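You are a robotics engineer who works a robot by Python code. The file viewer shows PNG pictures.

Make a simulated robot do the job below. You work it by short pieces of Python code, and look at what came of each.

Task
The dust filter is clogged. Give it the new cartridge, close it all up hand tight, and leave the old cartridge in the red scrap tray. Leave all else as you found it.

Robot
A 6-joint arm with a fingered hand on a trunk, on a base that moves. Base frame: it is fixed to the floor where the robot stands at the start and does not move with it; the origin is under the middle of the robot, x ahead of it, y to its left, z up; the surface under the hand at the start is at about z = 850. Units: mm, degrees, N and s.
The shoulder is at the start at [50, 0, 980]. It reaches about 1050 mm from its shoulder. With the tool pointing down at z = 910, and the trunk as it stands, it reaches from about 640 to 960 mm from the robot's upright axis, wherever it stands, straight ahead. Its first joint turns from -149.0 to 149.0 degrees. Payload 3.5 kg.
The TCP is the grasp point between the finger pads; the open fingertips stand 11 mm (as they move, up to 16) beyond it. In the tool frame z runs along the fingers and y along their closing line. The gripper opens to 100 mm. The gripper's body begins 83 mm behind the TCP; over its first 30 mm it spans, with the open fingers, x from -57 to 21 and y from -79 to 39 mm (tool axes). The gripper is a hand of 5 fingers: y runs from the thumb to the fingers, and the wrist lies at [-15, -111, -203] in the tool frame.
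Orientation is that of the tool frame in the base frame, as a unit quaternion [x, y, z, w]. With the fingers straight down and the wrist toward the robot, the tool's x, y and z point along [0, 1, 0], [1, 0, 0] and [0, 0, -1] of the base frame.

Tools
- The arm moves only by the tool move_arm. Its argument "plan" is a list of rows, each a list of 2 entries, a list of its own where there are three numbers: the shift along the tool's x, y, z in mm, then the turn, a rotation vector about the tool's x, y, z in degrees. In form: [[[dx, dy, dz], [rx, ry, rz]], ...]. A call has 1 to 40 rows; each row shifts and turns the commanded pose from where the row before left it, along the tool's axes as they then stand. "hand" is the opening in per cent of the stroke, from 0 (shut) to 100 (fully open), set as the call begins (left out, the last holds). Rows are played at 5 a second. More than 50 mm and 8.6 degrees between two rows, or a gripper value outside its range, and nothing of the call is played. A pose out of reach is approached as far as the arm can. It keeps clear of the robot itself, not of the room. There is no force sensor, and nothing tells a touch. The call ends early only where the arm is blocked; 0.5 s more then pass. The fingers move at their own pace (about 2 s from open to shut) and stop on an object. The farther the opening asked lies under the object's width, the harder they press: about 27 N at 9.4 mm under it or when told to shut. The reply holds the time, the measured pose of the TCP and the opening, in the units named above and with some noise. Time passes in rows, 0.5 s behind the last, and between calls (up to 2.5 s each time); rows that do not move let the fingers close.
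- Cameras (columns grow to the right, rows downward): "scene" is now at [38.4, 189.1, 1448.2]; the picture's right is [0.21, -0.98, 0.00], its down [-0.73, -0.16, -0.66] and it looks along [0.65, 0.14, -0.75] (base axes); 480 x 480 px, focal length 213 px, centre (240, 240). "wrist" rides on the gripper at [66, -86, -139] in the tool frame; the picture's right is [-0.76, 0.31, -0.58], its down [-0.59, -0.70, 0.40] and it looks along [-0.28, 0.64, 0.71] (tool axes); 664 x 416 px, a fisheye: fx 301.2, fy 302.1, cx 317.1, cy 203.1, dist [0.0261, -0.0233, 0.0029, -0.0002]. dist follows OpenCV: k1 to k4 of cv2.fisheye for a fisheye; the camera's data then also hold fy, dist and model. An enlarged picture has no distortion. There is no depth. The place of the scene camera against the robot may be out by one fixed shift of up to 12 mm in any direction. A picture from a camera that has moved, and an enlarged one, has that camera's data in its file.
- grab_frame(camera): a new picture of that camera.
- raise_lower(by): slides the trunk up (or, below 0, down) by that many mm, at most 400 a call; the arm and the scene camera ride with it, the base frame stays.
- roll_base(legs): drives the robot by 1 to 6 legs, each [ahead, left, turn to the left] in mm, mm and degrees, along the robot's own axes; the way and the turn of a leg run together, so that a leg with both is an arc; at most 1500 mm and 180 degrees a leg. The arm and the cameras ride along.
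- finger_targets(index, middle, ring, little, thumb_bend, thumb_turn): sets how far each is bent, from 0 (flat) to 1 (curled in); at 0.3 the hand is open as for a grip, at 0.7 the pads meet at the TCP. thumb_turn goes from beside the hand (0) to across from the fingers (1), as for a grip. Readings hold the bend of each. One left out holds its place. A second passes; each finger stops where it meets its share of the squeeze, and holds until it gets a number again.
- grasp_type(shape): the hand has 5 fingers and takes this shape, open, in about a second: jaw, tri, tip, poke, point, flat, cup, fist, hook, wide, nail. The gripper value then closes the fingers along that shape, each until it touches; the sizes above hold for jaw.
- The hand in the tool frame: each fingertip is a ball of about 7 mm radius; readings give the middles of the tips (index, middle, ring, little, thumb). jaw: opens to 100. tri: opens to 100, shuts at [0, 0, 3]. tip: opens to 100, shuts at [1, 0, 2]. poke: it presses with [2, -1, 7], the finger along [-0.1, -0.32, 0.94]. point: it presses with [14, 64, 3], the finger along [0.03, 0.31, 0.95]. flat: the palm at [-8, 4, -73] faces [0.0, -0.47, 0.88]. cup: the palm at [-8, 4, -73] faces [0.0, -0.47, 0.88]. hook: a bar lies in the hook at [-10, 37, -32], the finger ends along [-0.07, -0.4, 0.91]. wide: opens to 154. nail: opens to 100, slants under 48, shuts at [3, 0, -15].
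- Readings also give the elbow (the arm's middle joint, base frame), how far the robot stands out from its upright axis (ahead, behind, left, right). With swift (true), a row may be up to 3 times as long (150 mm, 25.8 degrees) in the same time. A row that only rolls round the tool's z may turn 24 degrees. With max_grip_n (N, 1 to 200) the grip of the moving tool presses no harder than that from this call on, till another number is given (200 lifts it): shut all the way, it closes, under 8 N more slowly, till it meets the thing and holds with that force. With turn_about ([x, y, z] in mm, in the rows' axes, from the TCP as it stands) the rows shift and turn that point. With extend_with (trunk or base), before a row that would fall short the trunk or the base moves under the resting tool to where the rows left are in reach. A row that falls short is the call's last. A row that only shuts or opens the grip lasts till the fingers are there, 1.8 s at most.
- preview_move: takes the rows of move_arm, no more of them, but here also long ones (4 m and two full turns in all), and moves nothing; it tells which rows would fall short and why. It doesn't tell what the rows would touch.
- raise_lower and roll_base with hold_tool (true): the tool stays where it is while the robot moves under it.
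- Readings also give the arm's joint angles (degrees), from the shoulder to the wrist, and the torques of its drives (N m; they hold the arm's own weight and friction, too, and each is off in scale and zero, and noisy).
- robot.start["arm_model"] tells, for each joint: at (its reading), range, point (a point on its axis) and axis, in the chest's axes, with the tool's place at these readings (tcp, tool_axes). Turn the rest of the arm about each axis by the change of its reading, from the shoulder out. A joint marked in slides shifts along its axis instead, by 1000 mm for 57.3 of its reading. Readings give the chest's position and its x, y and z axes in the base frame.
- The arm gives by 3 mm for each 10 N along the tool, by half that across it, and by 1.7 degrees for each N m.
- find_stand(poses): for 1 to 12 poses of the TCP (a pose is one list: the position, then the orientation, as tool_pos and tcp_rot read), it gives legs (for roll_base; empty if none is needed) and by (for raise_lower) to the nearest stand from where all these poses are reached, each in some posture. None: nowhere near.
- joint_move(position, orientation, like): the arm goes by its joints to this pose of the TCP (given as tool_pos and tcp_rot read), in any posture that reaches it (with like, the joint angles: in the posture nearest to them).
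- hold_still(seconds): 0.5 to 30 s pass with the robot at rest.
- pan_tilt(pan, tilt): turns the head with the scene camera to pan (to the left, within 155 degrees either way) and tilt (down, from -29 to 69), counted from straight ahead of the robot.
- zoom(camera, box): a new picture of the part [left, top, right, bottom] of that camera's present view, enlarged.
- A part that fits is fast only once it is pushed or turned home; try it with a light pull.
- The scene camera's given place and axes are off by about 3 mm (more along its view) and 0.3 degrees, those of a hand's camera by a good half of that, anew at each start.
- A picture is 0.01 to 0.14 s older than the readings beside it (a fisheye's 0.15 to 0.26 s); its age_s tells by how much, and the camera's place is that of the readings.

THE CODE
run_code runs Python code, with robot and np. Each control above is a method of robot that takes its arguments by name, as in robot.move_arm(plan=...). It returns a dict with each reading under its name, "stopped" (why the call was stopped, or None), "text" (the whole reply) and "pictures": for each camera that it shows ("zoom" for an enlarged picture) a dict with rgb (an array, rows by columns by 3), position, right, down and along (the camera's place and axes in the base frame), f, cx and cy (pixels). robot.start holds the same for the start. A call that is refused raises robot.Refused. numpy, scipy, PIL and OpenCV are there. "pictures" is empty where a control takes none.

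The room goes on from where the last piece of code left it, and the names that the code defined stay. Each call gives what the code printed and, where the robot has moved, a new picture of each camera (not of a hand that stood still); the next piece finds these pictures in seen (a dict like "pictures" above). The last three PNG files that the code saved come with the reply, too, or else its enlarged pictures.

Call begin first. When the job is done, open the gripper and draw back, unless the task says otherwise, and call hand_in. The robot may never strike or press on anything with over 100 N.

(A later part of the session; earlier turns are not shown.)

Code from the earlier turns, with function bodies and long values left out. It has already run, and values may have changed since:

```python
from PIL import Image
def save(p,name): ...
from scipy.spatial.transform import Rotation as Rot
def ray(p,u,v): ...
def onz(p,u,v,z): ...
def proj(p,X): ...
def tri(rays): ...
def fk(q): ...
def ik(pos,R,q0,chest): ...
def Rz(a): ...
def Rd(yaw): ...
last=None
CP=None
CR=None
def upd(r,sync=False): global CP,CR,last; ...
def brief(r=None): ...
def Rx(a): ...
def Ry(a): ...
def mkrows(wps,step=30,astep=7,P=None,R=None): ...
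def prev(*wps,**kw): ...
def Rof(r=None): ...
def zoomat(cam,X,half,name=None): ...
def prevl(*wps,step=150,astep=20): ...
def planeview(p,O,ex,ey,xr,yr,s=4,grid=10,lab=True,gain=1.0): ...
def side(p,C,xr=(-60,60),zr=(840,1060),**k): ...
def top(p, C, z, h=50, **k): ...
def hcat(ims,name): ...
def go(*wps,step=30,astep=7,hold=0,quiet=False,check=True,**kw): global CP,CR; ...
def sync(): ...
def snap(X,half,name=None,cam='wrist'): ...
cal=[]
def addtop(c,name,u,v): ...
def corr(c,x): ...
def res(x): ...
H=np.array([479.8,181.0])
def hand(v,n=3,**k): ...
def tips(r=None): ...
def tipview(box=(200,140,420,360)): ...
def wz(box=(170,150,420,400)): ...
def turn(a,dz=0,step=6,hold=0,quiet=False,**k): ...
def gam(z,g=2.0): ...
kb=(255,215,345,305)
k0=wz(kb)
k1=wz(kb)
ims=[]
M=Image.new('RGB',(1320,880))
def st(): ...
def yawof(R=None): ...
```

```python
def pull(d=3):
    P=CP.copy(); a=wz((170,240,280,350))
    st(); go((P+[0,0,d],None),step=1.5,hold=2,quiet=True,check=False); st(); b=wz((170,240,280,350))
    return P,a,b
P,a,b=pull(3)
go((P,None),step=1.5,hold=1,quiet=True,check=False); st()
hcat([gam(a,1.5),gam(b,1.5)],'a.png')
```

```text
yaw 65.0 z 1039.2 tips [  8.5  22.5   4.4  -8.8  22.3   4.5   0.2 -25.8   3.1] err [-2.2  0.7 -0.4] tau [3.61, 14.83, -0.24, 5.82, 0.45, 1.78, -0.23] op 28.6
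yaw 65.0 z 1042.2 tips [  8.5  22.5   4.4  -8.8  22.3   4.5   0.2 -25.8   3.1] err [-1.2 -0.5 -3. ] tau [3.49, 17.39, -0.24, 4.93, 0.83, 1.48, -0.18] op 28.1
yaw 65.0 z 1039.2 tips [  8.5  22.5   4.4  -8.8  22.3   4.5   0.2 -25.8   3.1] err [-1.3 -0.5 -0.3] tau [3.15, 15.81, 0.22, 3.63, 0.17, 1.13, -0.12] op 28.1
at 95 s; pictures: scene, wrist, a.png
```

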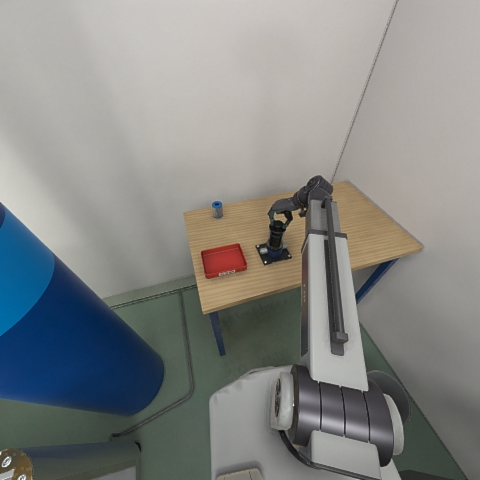

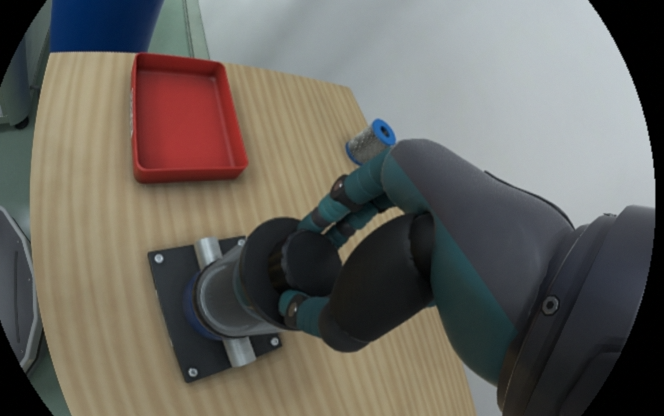

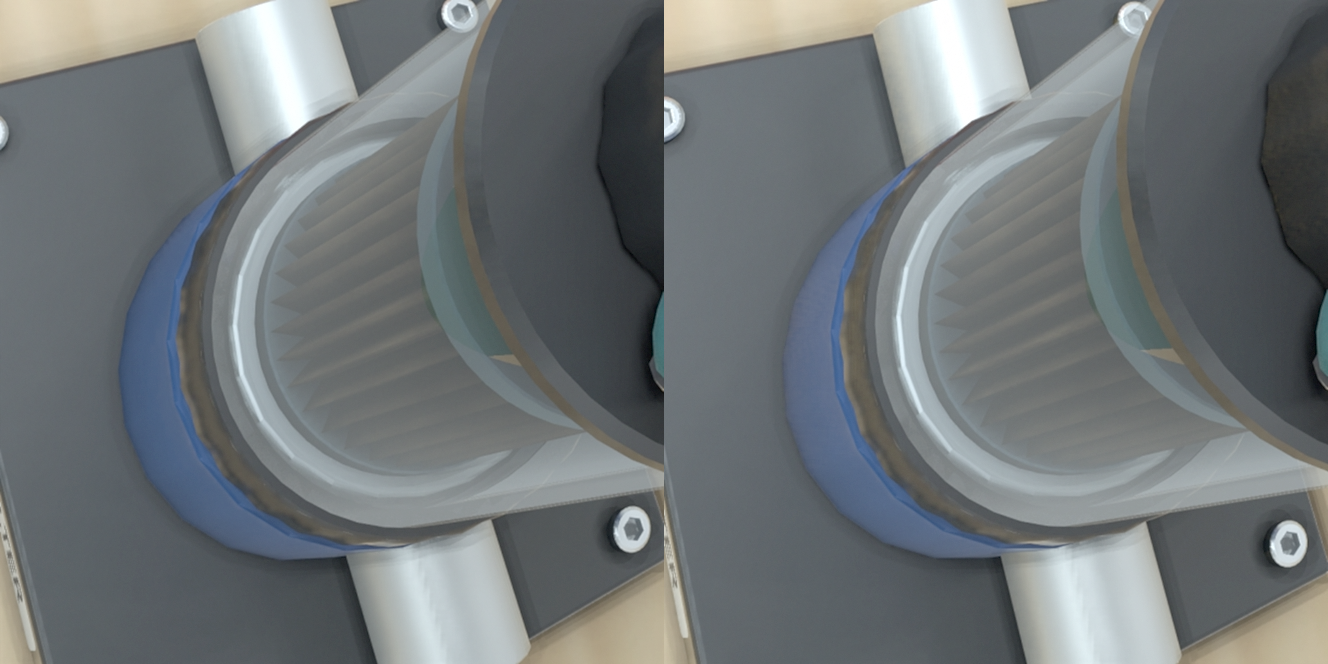

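```python
print(last['text']); brief(); print(yawof(Rof()))
for c in (a,b): print(c['position'],np.round(c['along'],4).tolist(),np.degrees(np.arctan2(c['along'][1],c['along'][0])),c['age_s'])
c=wz((170,240,280,350)); print(c['position'],np.degrees(np.arctan2(c['along'][1],c['along'][0])),c['age_s'])
hcat([top(q,H,866,h=90,s=2.5,grid=0) for q in (a,b,c)],'a.png')
```

```text
clock: 95.0
tool_pos: [478.5, 180.5, 1038.9]
tcp_rot: [0.217, 0.976, 0.004, 0.001]
opening: 28.1
shape: tri
bend: [0.58, 0.57, 1.0, 1.0, 0.55, 1.0]
fingertips: [[8.5, 22.5, 4.4], [-8.8, 22.3, 4.5], [-23.4, -20.5, -55.1], [-32.6, -17.1, -63.3], [0.2, -25.8, 3.1]]
joint angles: [18.7, 94.5, 0.0, 6.1, 35.5, -82.5, -72.6]
joint torques: [3.15, 15.81, 0.22, 3.63, 0.17, 1.13, -0.12]
elbow: [343.9, 85.9, 1231.2]
joints allow a turn about the tool's z of: [180.0, 0.0]
trunk travel left (down, up): [-690.0, 20.0]
robot x, y, heading: [-186.5, 130.9, 12.1]
stands out: [722.0, 329.0, 318.0, 310.0]
chest position: [-185.8, 131.2, 1195.0]
chest axes: [[0.9781, 0.2082, 0.0005], [-0.2082, 0.9781, -0.0009], [-0.0007, 0.0007, 1.0]]
head pan, tilt: [-8.0, 47.9]
t 95.0 pos [ 478.5  180.5 1038.9] err [-1.3 -0.5 -0.3] roterr [ 0.42 -0.21 -0.07] open 28.1 stop None 
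  q [18.7, 94.5, 0.0, 6.1, 35.5, -82.5, -72.6] tau [3.15, 15.81, 0.22, 3.63, 0.17, 1.13, -0.12]
64.93000433566816
[ 382.1  130.8 1178.7] [0.5326, 0.4637, -0.7081] 41.043958746641415 0.183
[ 382.2  130.6 1179.1] [0.5315, 0.4638, -0.7088] 41.1087524903925 0.181
[ 381.9  130.6 1178.7] 41.072970077498454 0.179
at 95 s; pictures: a.png
```

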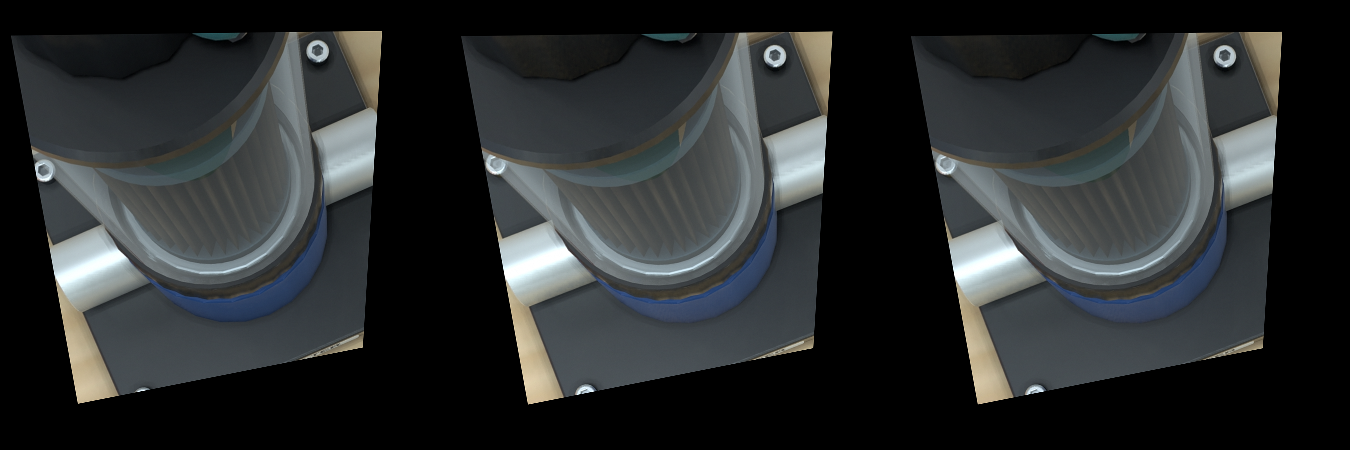

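```python
def regrip(yaw_to,z,op,lift=4,grip=0,n=7,**k):
    hand(op,5)
    P=CP.copy(); y0=yawof()
    go((P+[0,0,lift],None),quiet=True,check=False)
    turn(yaw_to-y0,step=8,quiet=True)
    go(([P[0],P[1],z],None),hold=1,quiet=True,check=False)
    hand(grip,n,**k); st()
regrip(-105,1039.5,62)
for i in range(4):
    turn(42.5,dz=0.45,step=4.5,hold=1,quiet=True); st()
P,a,b=pull(3)
hcat([gam(a,1.5),gam(b,1.5)],'a.png')
s1=zoomat('scene',[*H,950],30,'b.png')
```

```text
yaw -105.0 z 1039.5 tips [  8.1  21.6   4.  -10.2  23.7   4.    1.7 -25.9   3.7] err [ 1.2 -0.3  0. ] tau [-0.64, 13.67, 0.05, -0.03, -0.4, -1.0, -0.02] op 28.2
yaw -62.5 z 1040.0 tips [  9.8  20.9   4.3  -6.6  23.4   3.6  -0.8 -25.6   3.1] err [ 1.8  -0.4  -0.15] tau [0.63, 12.31, -0.07, -2.2, -0.89, -1.04, -0.3] op 28.4
yaw -20.0 z 1040.4 tips [  8.8  21.9   3.7  -6.6  23.4   3.6   1.1 -25.9   3.3] err [ 0.3 -0.1 -0.7] tau [1.96, 10.31, -0.05, 1.03, -0.92, 0.01, -0.19] op 27.9
yaw 22.5 z 1040.9 tips [ 10.5  21.3   3.3 -11.   21.9   4.6   1.7 -26.    2.9] err [-1.6   1.7  -0.15] tau [3.44, 11.48, -0.3, 2.11, -0.8, 1.03, -0.17] op 29.5
yaw 65.0 z 1041.3 tips [  9.5  20.3   3.8  -9.7  22.8   3.6  -0.3 -26.3   2.8] err [-4.3  2.1  0.5] tau [3.72, 13.04, 0.43, 6.92, -0.24, 2.25, -0.25] op 29.4
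yaw 65.0 z 1041.3 tips [  9.5  20.3   3.8  -9.7  22.8   3.6  -0.3 -26.3   2.8] err [-4.3  2.1  0.5] tau [3.72, 13.04, 0.43, 6.92, -0.24, 2.25, -0.25] op 29.4
yaw 65.0 z 1044.3 tips [  9.   21.5   4.4  -9.   23.6   3.5  -0.4 -26.2   2.5] err [-4.6  2.2 -2.1] tau [3.92, 16.1, -0.38, 9.02, 0.26, 2.79, -0.36] op 29.3
at 116 s; pictures: scene, wrist, a.png, b.png
```

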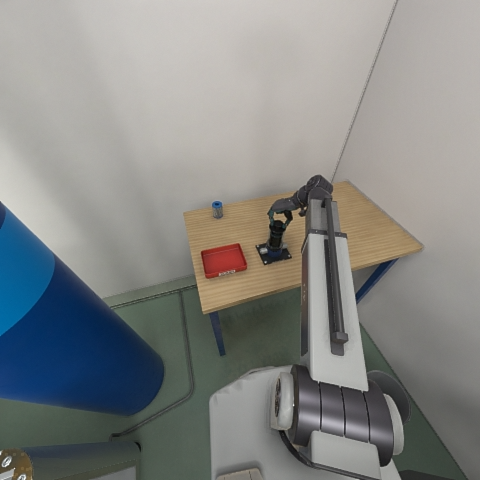

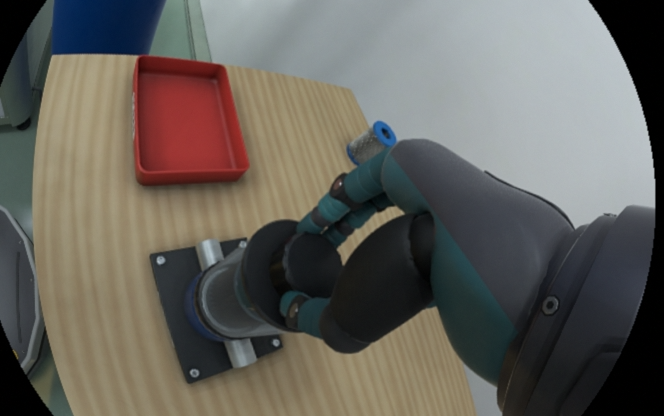

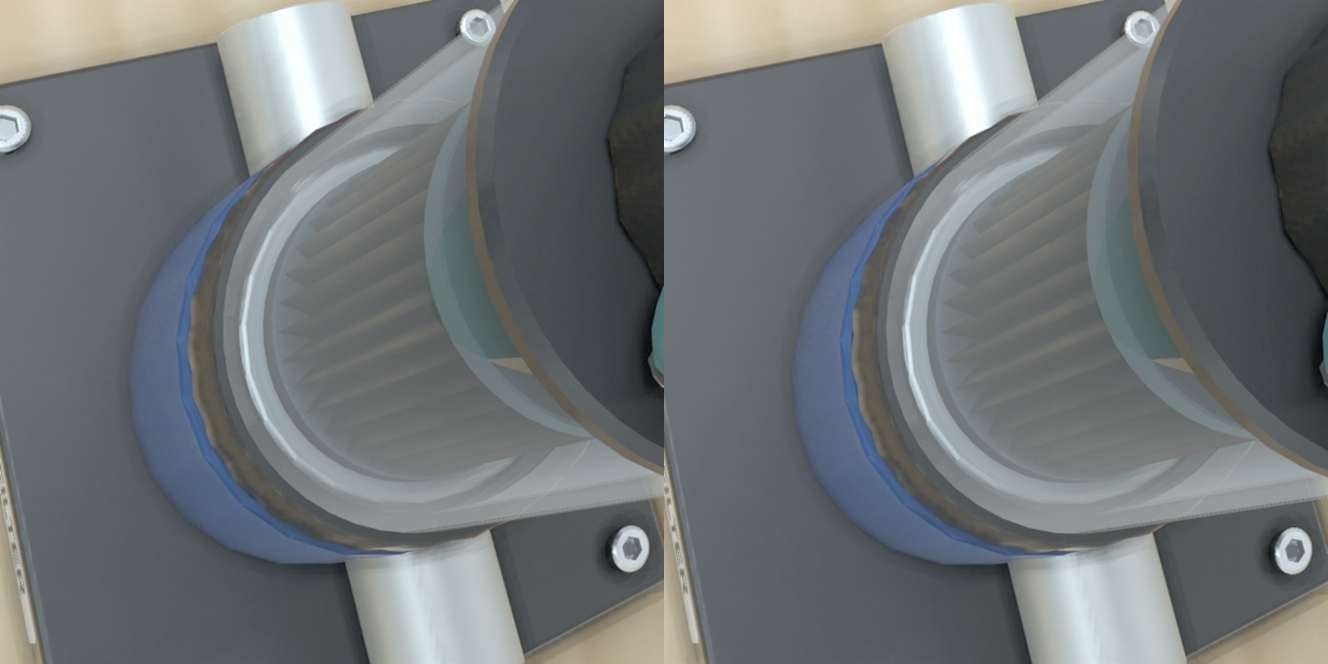

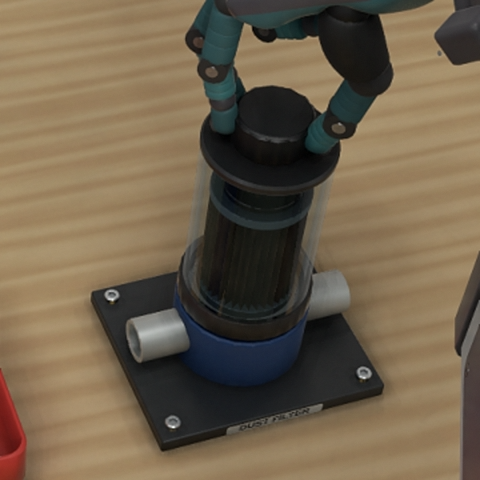

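```python
go(([*H,1041.3],None),quiet=True,check=False)
hand(62,5)
H=np.array([478.4,181.4])
go(([*H,1043],None),quiet=True,check=False)
regrip(-105,1041.3,62)
for i in range(4):
    turn(42.5,dz=0.65,step=4.5,hold=1,quiet=True); st()
P,a,b=pull(3)
hcat([gam(a,1.5),gam(b,1.5)],'a.png')
s1=zoomat('scene',[*H,950],30,'b.png')
```

```text
yaw -105.0 z 1041.3 tips [  9.3  22.4   4.1  -8.9  23.4   3.8  -0.3 -25.3   2.8] err [-0.6 -0.7 -1.1] tau [-1.16, 14.54, -0.15, 1.41, -0.7, -0.19, 0.1] op 30.8
yaw -62.5 z 1042.0 tips [  9.3  22.4   4.1  -8.9  23.4   3.8   1.6 -26.3   3.1] err [-0.4  -0.8  -1.35] tau [-1.02, 12.58, 0.06, 0.99, -0.34, -0.1, 0.04] op 30.8
yaw -20.0 z 1042.6 tips [  9.2  22.2   3.8  -8.9  23.4   3.8  -0.8 -25.6   3.3] err [ 0.3 -0.5 -2.8] tau [-0.03, 13.0, -0.26, 0.91, -0.61, 0.79, 0.0] op 28.6
yaw 22.5 z 1043.3 tips [  8.7  22.5   3.7  -8.9  23.4   3.8  -0.8 -25.6   3.3] err [ 0.2  -0.3  -3.05] tau [1.34, 13.72, -0.18, 0.66, 0.34, 0.66, -0.06] op 28.6
yaw 65.0 z 1043.9 tips [  7.4  23.1   3.   -8.5  23.    4.   -1.2 -26.3   3.4] err [ 0.   0.3 -2.4] tau [1.66, 16.3, -0.39, 1.1, 1.03, 0.25, 0.02] op 27.8
yaw 65.0 z 1043.9 tips [  7.4  23.1   3.   -8.5  23.    4.   -1.2 -26.3   3.4] err [ 0.   0.3 -2.4] tau [1.66, 16.3, -0.39, 1.1, 1.03, 0.25, 0.02] op 27.8
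yaw 65.0 z 1046.9 tips [  7.4  23.1   3.   -8.5  23.    4.   -1.2 -26.3   3.4] err [ 0.2  0.3 -5.1] tau [1.71, 18.34, -0.61, 4.16, 1.66, 0.88, -0.01] op 27.8
at 141 s; pictures: scene, wrist, a.png, b.png
```

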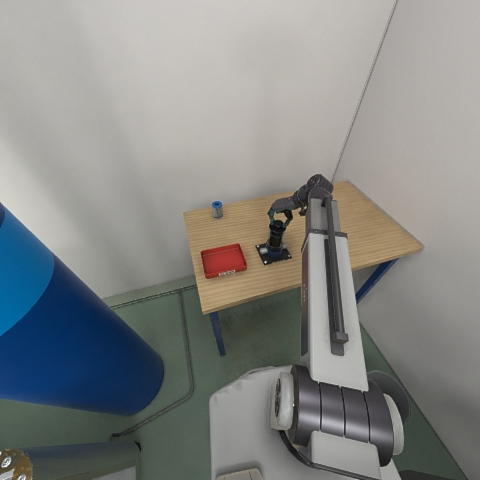

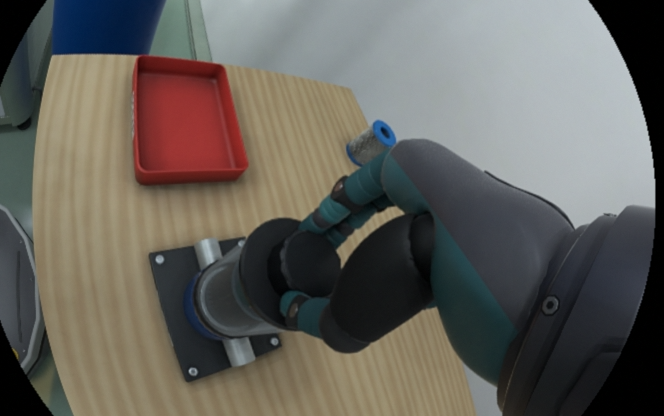

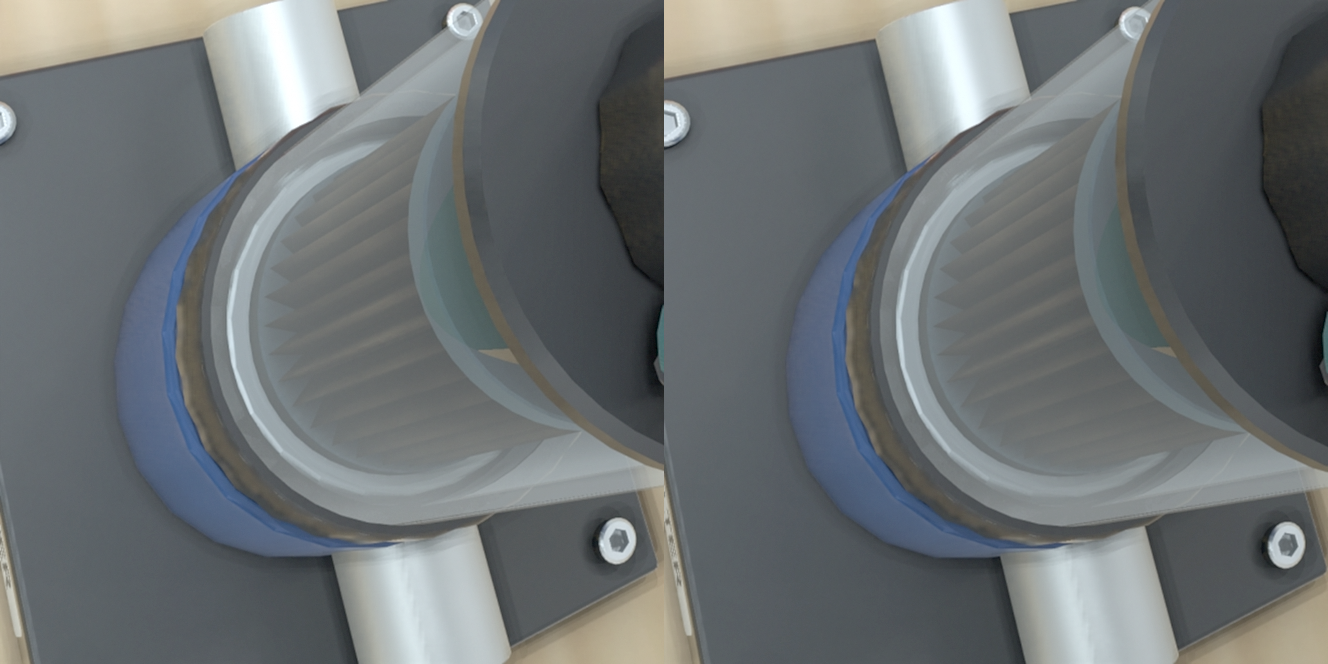

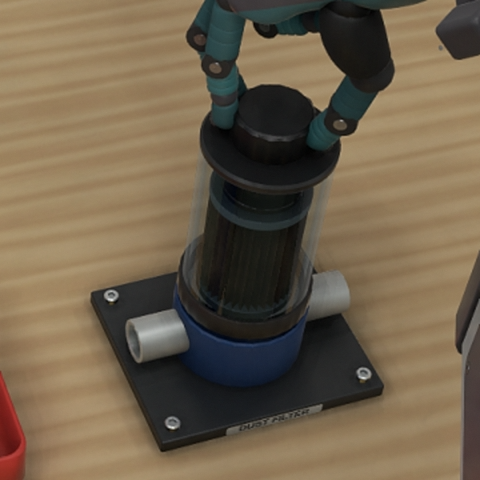

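```python
go(([*H,1042.7],None),quiet=True,check=False)
regrip(-105,1042.5,62)
for i in range(4):
    turn(42.5,dz=0.45,step=4.5,hold=1,quiet=True); st()
P,a,b=pull(3)
hcat([gam(a,1.5),gam(b,1.5)],'a.png')
s1=zoomat('scene',[*H,950],30,'b.png')
```

```text
yaw -105.0 z 1042.5 tips [  9.1  21.8   3.8 -10.3  21.4   3.5  -0.3 -26.9   2.2] err [ 1.2 -1.4  0.2] tau [-1.11, 14.44, -0.15, 1.29, -0.5, -0.15, 0.02] op 31.4
yaw -62.5 z 1043.0 tips [  9.1  21.8   3.8 -10.3  21.4   3.5  -1.4 -26.6   3.3] err [-0.9  -1.2   0.35] tau [-1.81, 12.82, -0.05, 2.42, -0.14, 0.6, 0.07] op 29.3
yaw -20.0 z 1043.4 tips [  9.1  21.8   3.8 -10.3  21.4   3.5  -0.1 -26.    1.8] err [-0.9 -1.3  0.1] tau [-1.74, 10.89, 0.34, -0.57, 0.56, -0.2, 0.01] op 28.8
yaw 22.5 z 1043.9 tips [ 10.   21.9   3.5 -10.3  21.4   3.5  -0.7 -26.6   2.2] err [ 1.7  -0.7   0.05] tau [0.79, 9.83, 0.21, -1.86, 0.0, -0.51, 0.0] op 28.8
yaw 65.0 z 1044.3 tips [  8.5  21.8   3.6 -10.3  21.4   3.5  -1.  -26.4   1.1] err [ 0.8  0.4 -1.6] tau [0.44, 10.27, 0.1, -1.08, 0.09, -0.69, 0.05] op 29.2
yaw 65.0 z 1044.3 tips [  8.5  21.8   3.6 -10.3  21.4   3.5  -1.  -26.4   1.1] err [ 0.8  0.4 -1.6] tau [0.44, 10.27, 0.1, -1.08, 0.09, -0.69, 0.05] op 29.2
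yaw 65.0 z 1047.3 tips [  8.5  21.8   3.6 -10.3  21.4   3.5   0.  -26.3   2.6] err [ 0.9  0.3 -4.2] tau [0.89, 14.21, -0.42, 0.98, 0.99, -0.16, 0.03] op 29.1
at 163 s; pictures: scene, wrist, a.png, b.png
```

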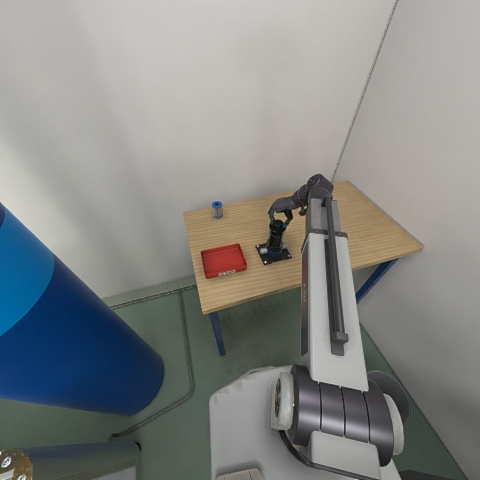

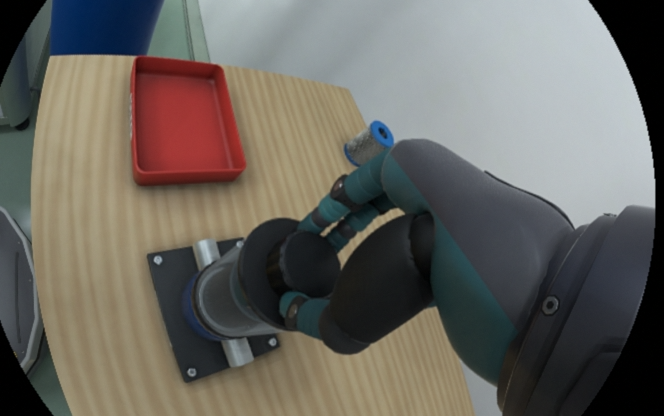

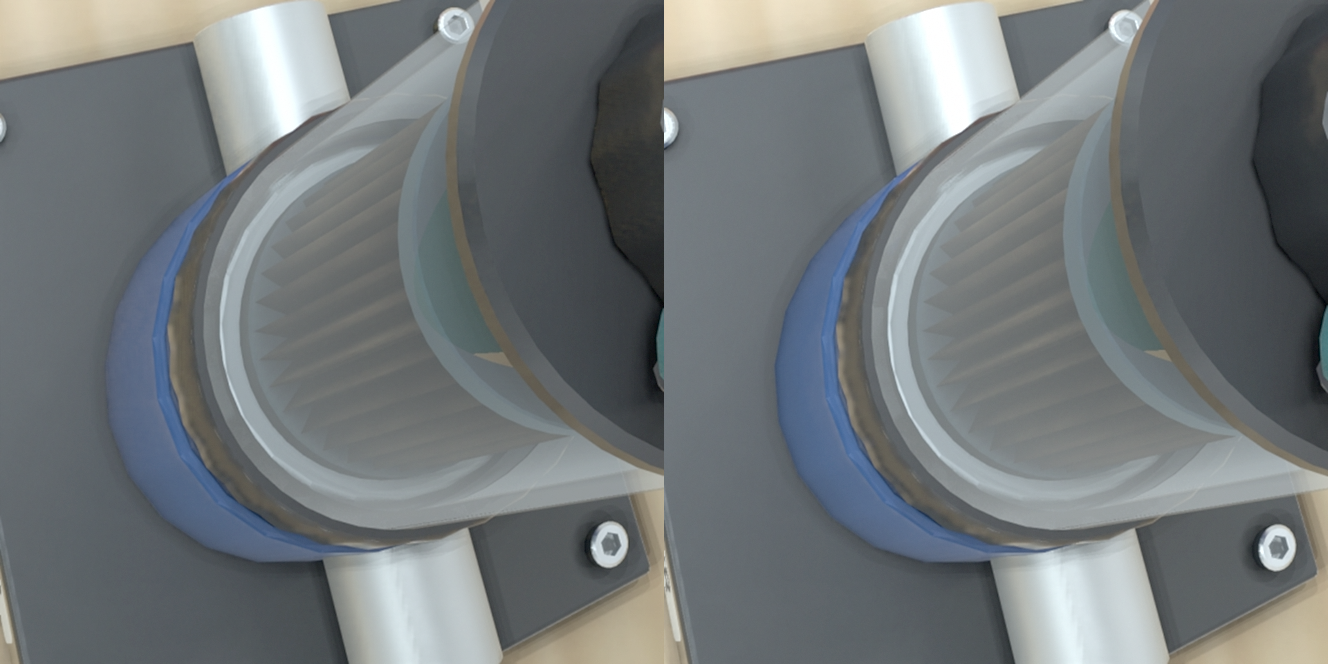

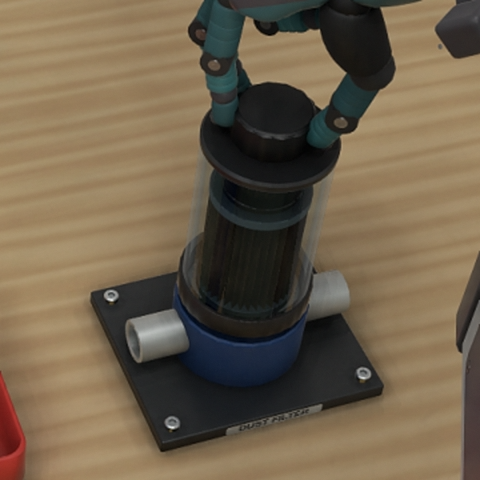

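```python
def camA(c): return np.array([c['right'],c['down'],c['along']]).T
samples=[(c['P'],c['R'],c) for c in cal]
def addsample():
    c=robot.grab_frame(camera='wrist')['pictures']['wrist']; samples.append((np.array(last['tool_pos']),Rof(),{k:v for k,v in c.items() if k!='rgb'})); return c
def refit():
    global AT,CT
    AT=Rot.from_matrix([R.T@camA(c) for P,R,c in samples]).mean().as_matrix()
    CT=np.mean([(camA(c)@AT.T).T@(c['position']-P) for P,R,c in samples],0)
addsample(); refit(); print(AT,CT)
def truepose(c=None):
    c=c or addsample()
    R=camA(c)@AT.T; return np.array(c['position'])-R@CT,R
def st():
    P,R=truepose()
    print('yaw %.1f'%yawof(),'z %.1f'%CP[2],'tips',np.array(last['fingertips'])[[0,1,4]].ravel(),'err',P-CP,'rot',Rot.from_matrix(R@CR.T).as_rotvec(degrees=True),'tau',np.array(last['joint torques'])[[0,1,3,4,5,6]],'op',last['opening'])
np.set_printoptions(precision=1,suppress=True,linewidth=200)
P,a,b=pull(3)
hcat([gam(a,1.5),gam(b,1.5)],'a.png')
```

```text
[[-0.76 -0.59 -0.28]
 [ 0.31 -0.7   0.64]
 [-0.58  0.4   0.71]] [  65.39  -85.73 -140.34]
yaw 65.0 z 1047.3 tips [  8.5  21.8   3.6 -10.3  21.4   3.5   0.  -26.3   2.6] err [ 0.4  1.  -3.9] rot [ 0.4  0.  -0. ] tau [ 0.9 14.2  1.   1.  -0.2  0. ] op 29.1
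yaw 65.0 z 1050.3 tips [  8.5  21.8   3.6 -10.3  21.4   3.5   0.  -26.3   2.6] err [ 0.8  0.5 -6. ] rot [ 0.3 -0.1  0. ] tau [ 2.3 17.6  2.2  1.4  0.4  0.1] op 29.1
at 164 s; pictures: scene, wrist, a.png
```

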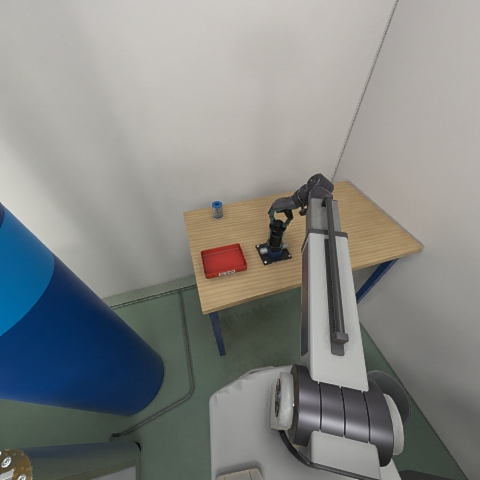

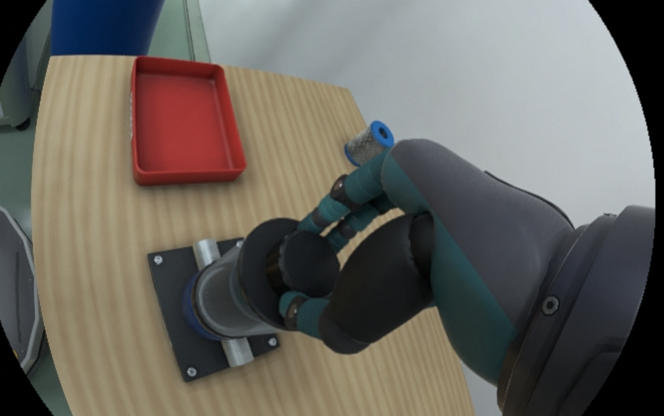

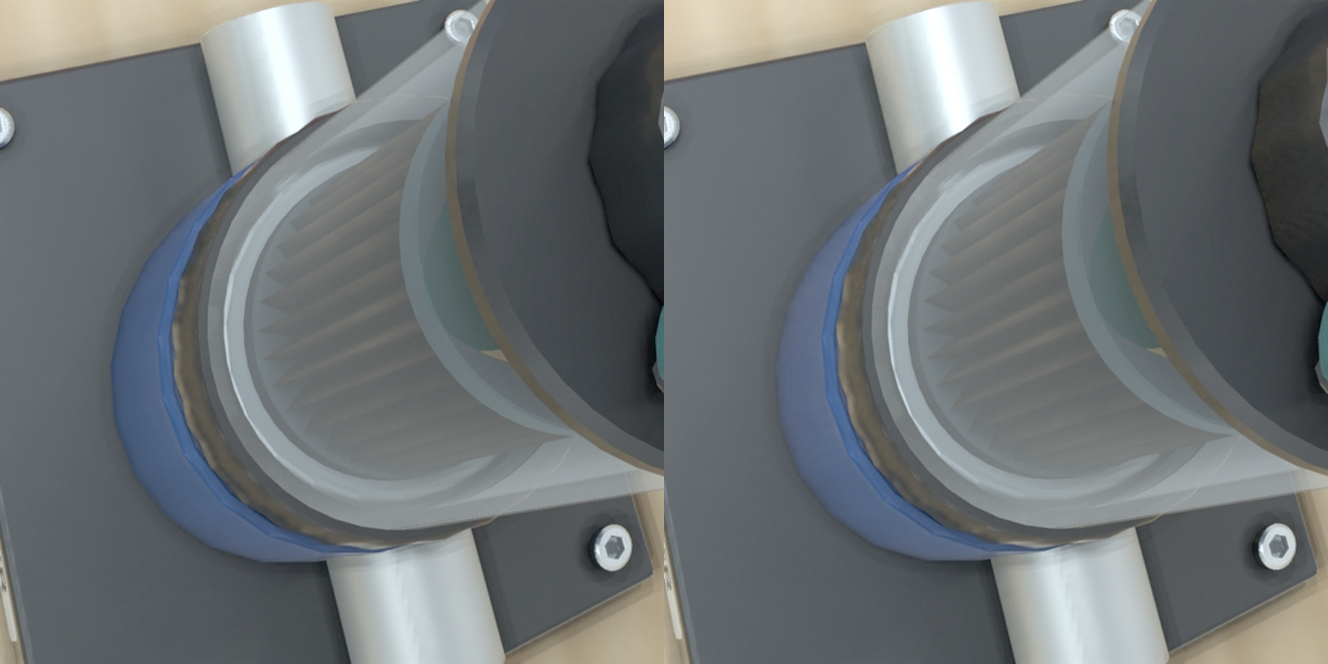

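```python
go(([*H,1046],None),quiet=True,check=False)
regrip(-105,1044,62)
go(([*H,1046],None),quiet=True,check=False); st()
for i in range(4):
    turn(42.5,dz=0.45,step=4.5,hold=1,quiet=True); st()
P,a,b=pull(3)
hcat([gam(a,1.5),gam(b,1.5)],'a.png')
s1=zoomat('scene',[*H,950],30,'b.png')
```

```text
yaw -105.0 z 1044.0 tips [  8.4  22.4   4.5  -9.1  21.6   4.4   0.3 -25.6   2.9] err [ 1.2 -1.3 -2.6] rot [-0.  -0.   0.3] tau [-0.3 14.3  1.3 -0.7 -0.4  0.1] op 28.5
yaw -105.0 z 1046.0 tips [  8.4  22.4   4.5  -9.1  21.6   4.4   0.3 -25.6   2.9] err [ 1.1 -1.1 -4.3] rot [-0.   0.   0.3] tau [-1.5 17.2  1.7 -1.  -0.8  0.1] op 28.5
yaw -62.5 z 1046.5 tips [  8.4  22.4   4.5  -9.1  21.6   4.4   0.3 -25.6   2.9] err [ 0.5 -1.3 -2.8] rot [-0.3 -0.1 -0.3] tau [-0.4 14.2  2.  -0.8  0.3  0.2] op 27.3
yaw -20.0 z 1046.9 tips [  8.4  22.4   4.5  -9.1  21.6   4.4   0.3 -25.6   2.9] err [ 0.4  1.1 -2.4] rot [-0.1 -0.2 -0.1] tau [ 0.2 13.3  2.3 -0.2  1.1  0.1] op 27.2
yaw 22.5 z 1047.4 tips [  8.4  22.4   4.5  -9.1  21.6   4.4   0.3 -25.6   2.9] err [-0.2 -1.5 -3.8] rot [ 0.1 -0.2 -0.2] tau [ 0.4 12.5  1.4  0.6  0.9  0.2] op 27.2
yaw 65.0 z 1047.8 tips [  9.   22.4   3.6  -9.1  21.6   4.4   0.3 -25.6   2.9] err [ 0.7 -1.9 -3.7] rot [ 0.1 -0.2 -0.2] tau [-0.2 14.3  1.4  1.1  0.2  0.1] op 27.2
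yaw 65.0 z 1047.8 tips [  9.   22.4   3.6  -9.1  21.6   4.4   0.3 -25.6   2.9] err [ 0.7 -1.9 -3.7] rot [ 0.1 -0.2 -0.2] tau [-0.2 14.3  1.4  1.1  0.2  0.1] op 27.2
yaw 65.0 z 1050.8 tips [  9.   22.4   3.6  -9.1  21.6   4.4   0.3 -25.6   2.9] err [-0.9 -0.6 -4.2] rot [ 0.1 -0.2 -0.1] tau [-0.  13.6  2.2  1.3  0.3  0.1] op 27.2
at 187 s; pictures: scene, wrist, a.png, b.png
```

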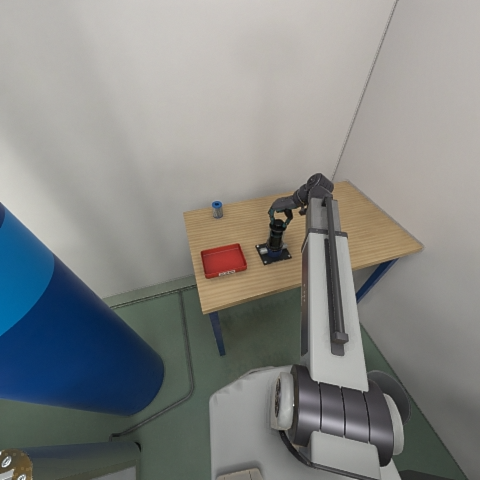

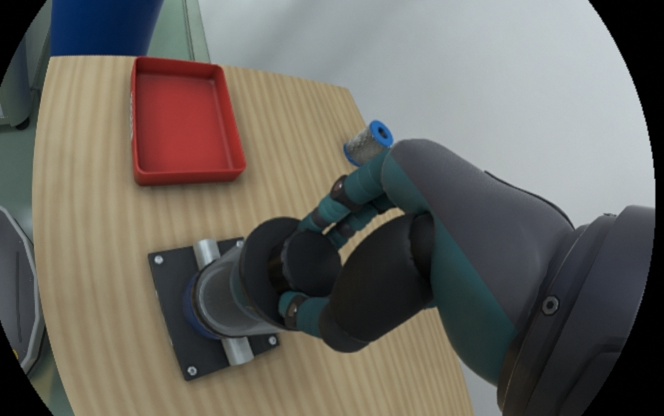

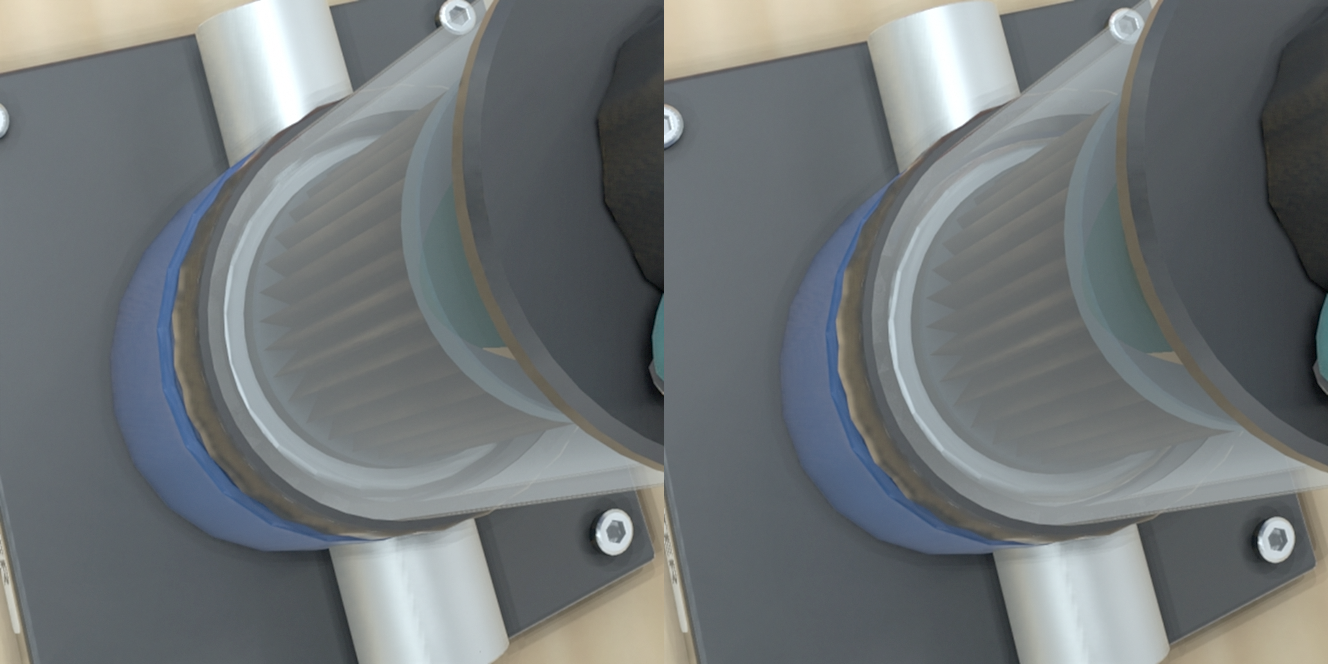

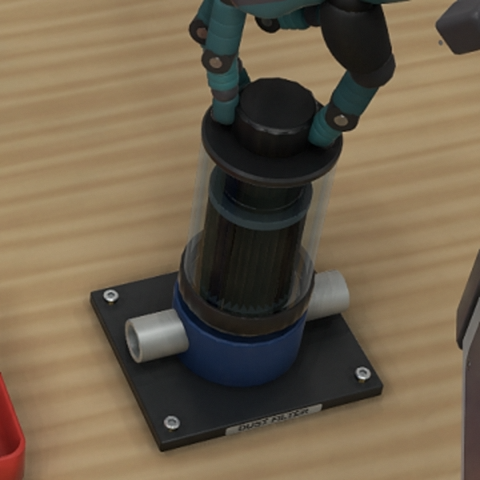

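```python
go(([*H,1062],None),step=4,hold=2,quiet=True); st()
s1=zoomat('scene',[*H,950],30); a=wz((170,240,280,350))
hcat([gam(s1,1.3),gam(a,1.3)],'a.png')
```

```text
yaw 65.0 z 1062.0 tips [  9.   22.4   3.6  -9.1  21.6   4.4   0.3 -25.6   2.9] err [-0.2 -1.  -4.1] rot [ 0.1 -0.1 -0.3] tau [ 0.3 14.2  2.4  1.3  0.2  0. ] op 27.2
at 188 s; pictures: scene, wrist, a.png
```

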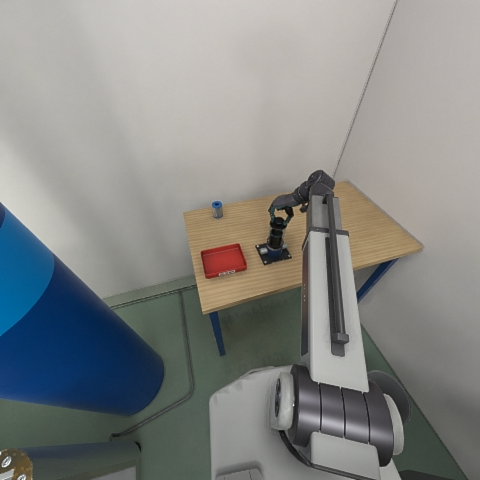

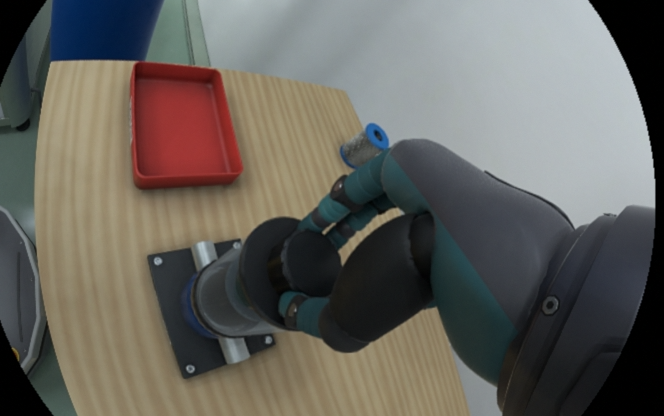

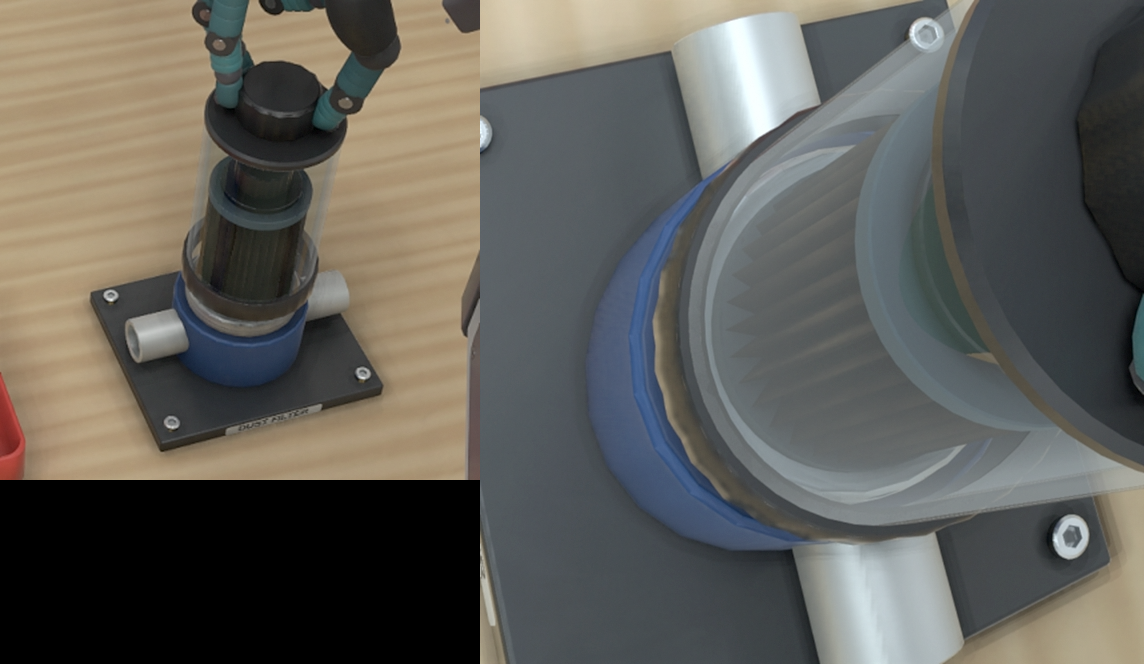

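```python
go(([*H,1185],None),step=10,hold=1,quiet=True); st()
s1=zoomat('scene',[*H,1020],45)
B=np.array([545.,0.])
go(([*B,1185],Rd(20)),step=20,astep=5,quiet=True)
go(([*B,1012],None),step=20,hold=2,quiet=True); st()
s2=zoomat('scene',[*H,930],30); a=wz((170,200,330,360))
hcat([gam(s1,1.3),gam(s2,1.3),gam(a,1.3)],'a.png')
```

```text
Traceback (most recent call last):
  File "code30", line 2, in <module>
    go(([*H,1185],None),step=10,hold=1,quiet=True); st()
    ~~^^^^^^^^^^^^^^^^^^^^^^^^^^^^^^^^^^^^^^^^^^^^
  File "code10", line 11, in go
    if 'every row is in reach' not in t: raise Exception(t)
                                         ^^^^^^^^^^^^^^^^^^
Exception: would fall short: row 2, 3 (row 2: the arm would meet the robot's body; short by 39.0 mm and 0.0 degrees; no clear posture reaches the last pose from here; it does with the base -100.0 mm ahead and 0.0 to the left; it does with the tool turned by [14.0, -6.0, 0.0] degrees about the base axes; with extend_with the robot looks for a place from which the rows are in reach)
fingertips at the last pose, as now bent (base frame): [[479.0, 204.0, 1177.0], [495.0, 197.0, 1177.0], [491.0, 154.0, 1237.0], [500.0, 152.0, 1244.0], [467.0, 157.0, 1178.0]]
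at 188 s; pictures: scene, wrist
```

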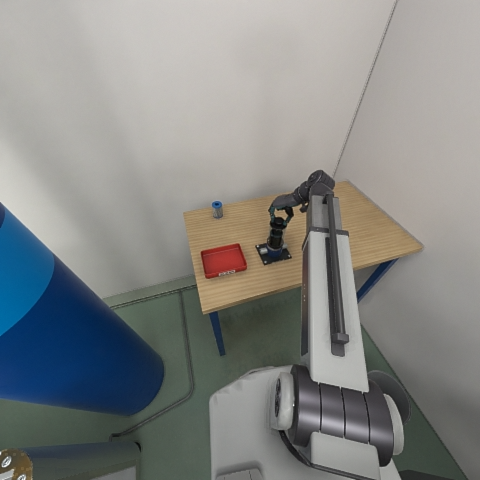

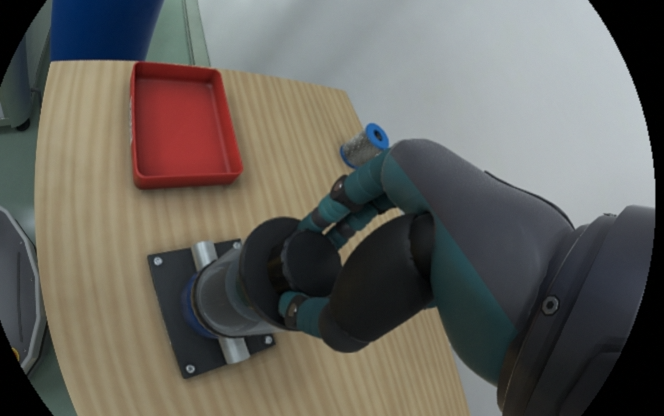

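```python
turn(-35,dz=3,step=5,quiet=True)
go(([*H,1185],None),step=10,hold=1,quiet=True); st()
s1=zoomat('scene',[*H,1020],45)
B=np.array([545.,0.])
go(([*B,1185],Rd(20)),step=20,astep=5,quiet=True)
go(([*B,1012],None),step=20,hold=2,quiet=True); st()
s2=zoomat('scene',[*H,930],30); a=wz((170,200,330,360))
hcat([gam(s1,1.3),gam(s2,1.3),gam(a,1.3)],'a.png')
```

```text
yaw 30.0 z 1185.0 tips [  9.   22.4   3.6  -9.1  21.6   4.4   0.3 -25.6   2.9] err [ 0.9 -1.6 -3.8] rot [-0.1  0.1 -0.2] tau [-0.4 12.7  7.7  0.8  1.1  0.1] op 27.2
yaw 20.0 z 1012.0 tips [  7.9  21.7   3.9  -9.8  21.9   3.9   0.3 -25.6   2.9] err [-0.1 -0.6 -4.2] rot [-0.2 -0.   0.1] tau [-0.6 14.6 -0.   0.9  0.9  0.1] op 27.3
at 198 s; pictures: scene, wrist, a.png
```

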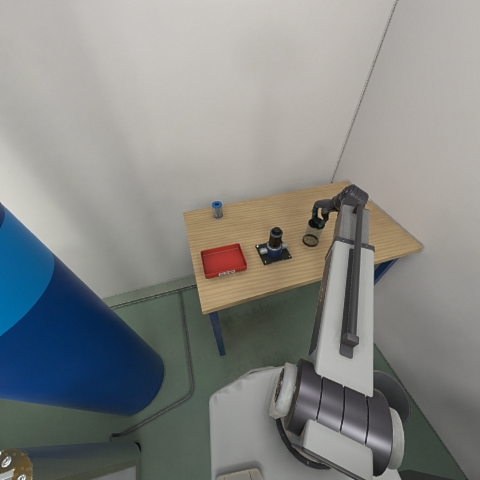

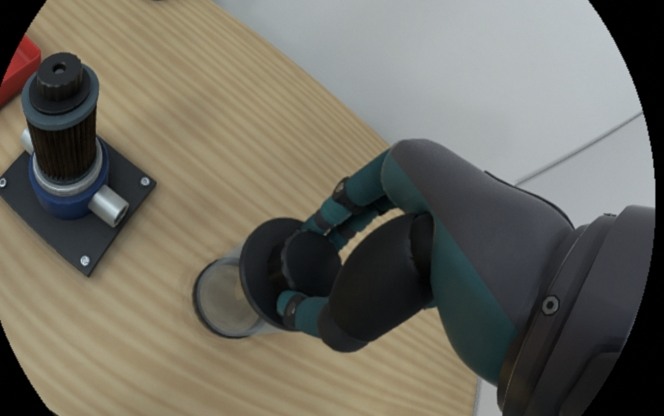

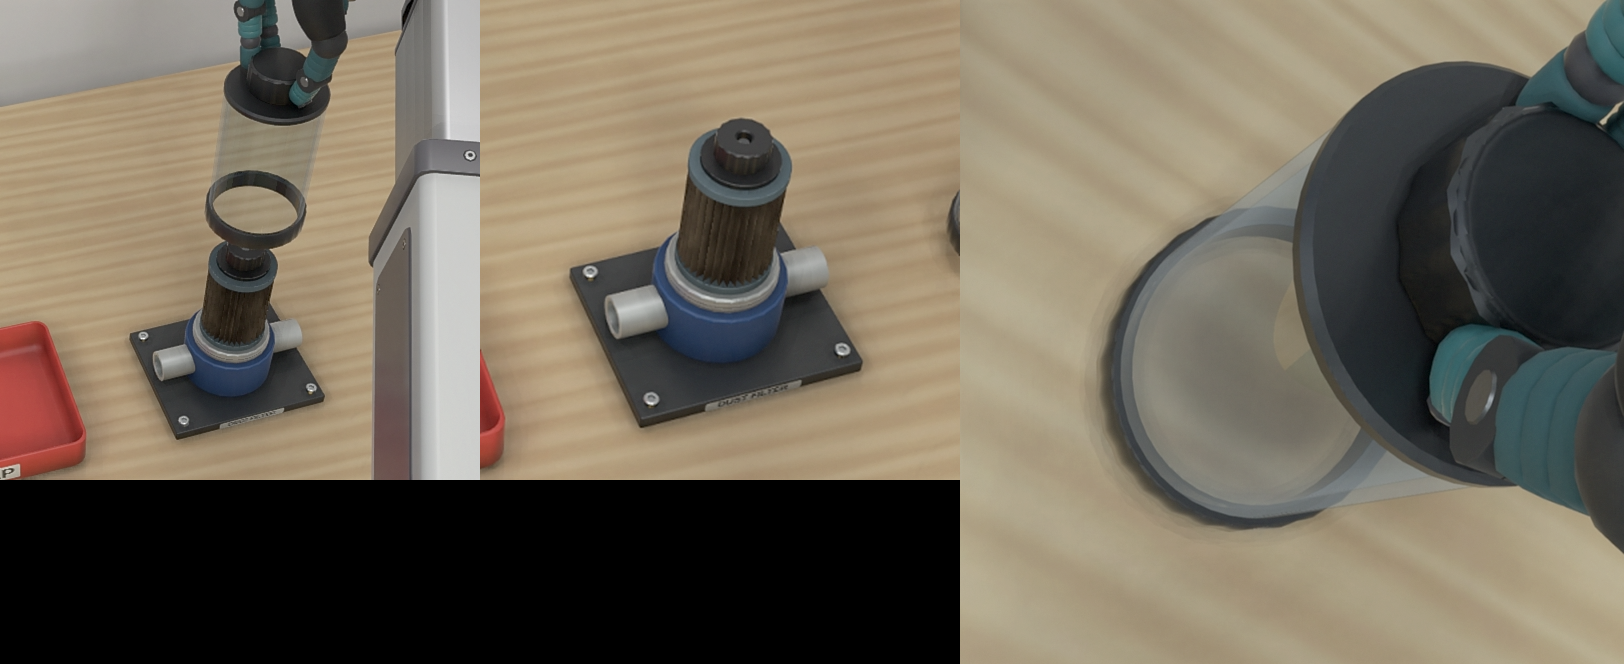

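```python
for z in (1004,1001,999,997,995,993,991):
    go(([*B,z],None),step=3,hold=1,quiet=True,check=False); st()
    if last['joint torques'][1]<11.8: break
```

```text
yaw 20.0 z 1004.0 tips [  7.9  21.7   3.9  -9.   22.1   4.1  -2.1 -25.8   2.7] err [ 0.4 -0.5 -4.2] rot [-0.2  0.  -0. ] tau [-0.2 15.2  0.2  0.9  0.9  0.1] op 27.6
yaw 20.0 z 1001.0 tips [  7.9  21.7   3.9  -9.   22.1   4.1  -2.9 -26.7   3. ] err [-0.2 -0.2 -4.3] rot [-0.2 -0.1  0. ] tau [-0.6 14.9 -0.3  0.9  0.9  0.1] op 27.6
yaw 20.0 z 999.0 tips [  7.9  21.7   3.9  -9.   22.1   4.1  -2.5 -26.9   3.4] err [ 0.3 -1.  -3.7] rot [-0.2 -0.   0. ] tau [-0.4 15.5 -0.4  1.   0.9  0.1] op 27.6
yaw 20.0 z 997.0 tips [  7.9  21.7   3.9  -9.   22.1   4.1  -1.2 -26.7   2.4] err [ 0.7 -0.5 -5.1] rot [-0.3  0.   0. ] tau [ 0.1 14.6  0.4  1.   0.9  0.1] op 27.6
yaw 20.0 z 995.0 tips [  7.9  21.7   3.9  -9.   22.1   4.1  -1.2 -26.7   2.4] err [-0.3 -0.2 -4.1] rot [-0.3  0.   0.1] tau [-0.  15.2  0.3  1.   0.9  0.1] op 27.6
yaw 20.0 z 993.0 tips [  7.9  21.7   3.9  -9.   22.1   4.1  -1.2 -26.7   2.4] err [-0.5 -0.3 -2.9] rot [-0.1 -0.1  0. ] tau [-0.7 15.2  0.1  1.   0.9  0.1] op 27.6
yaw 20.0 z 991.0 tips [  7.9  21.7   3.9  -9.   22.1   4.1  -1.2 -26.7   2.4] err [ 0.6  0.  -3.5] rot [-0.1 -0.2 -0. ] tau [-0.3 15.2 -0.3  0.8  0.9  0.2] op 27.6
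at 203 s; pictures: scene, wrist
```

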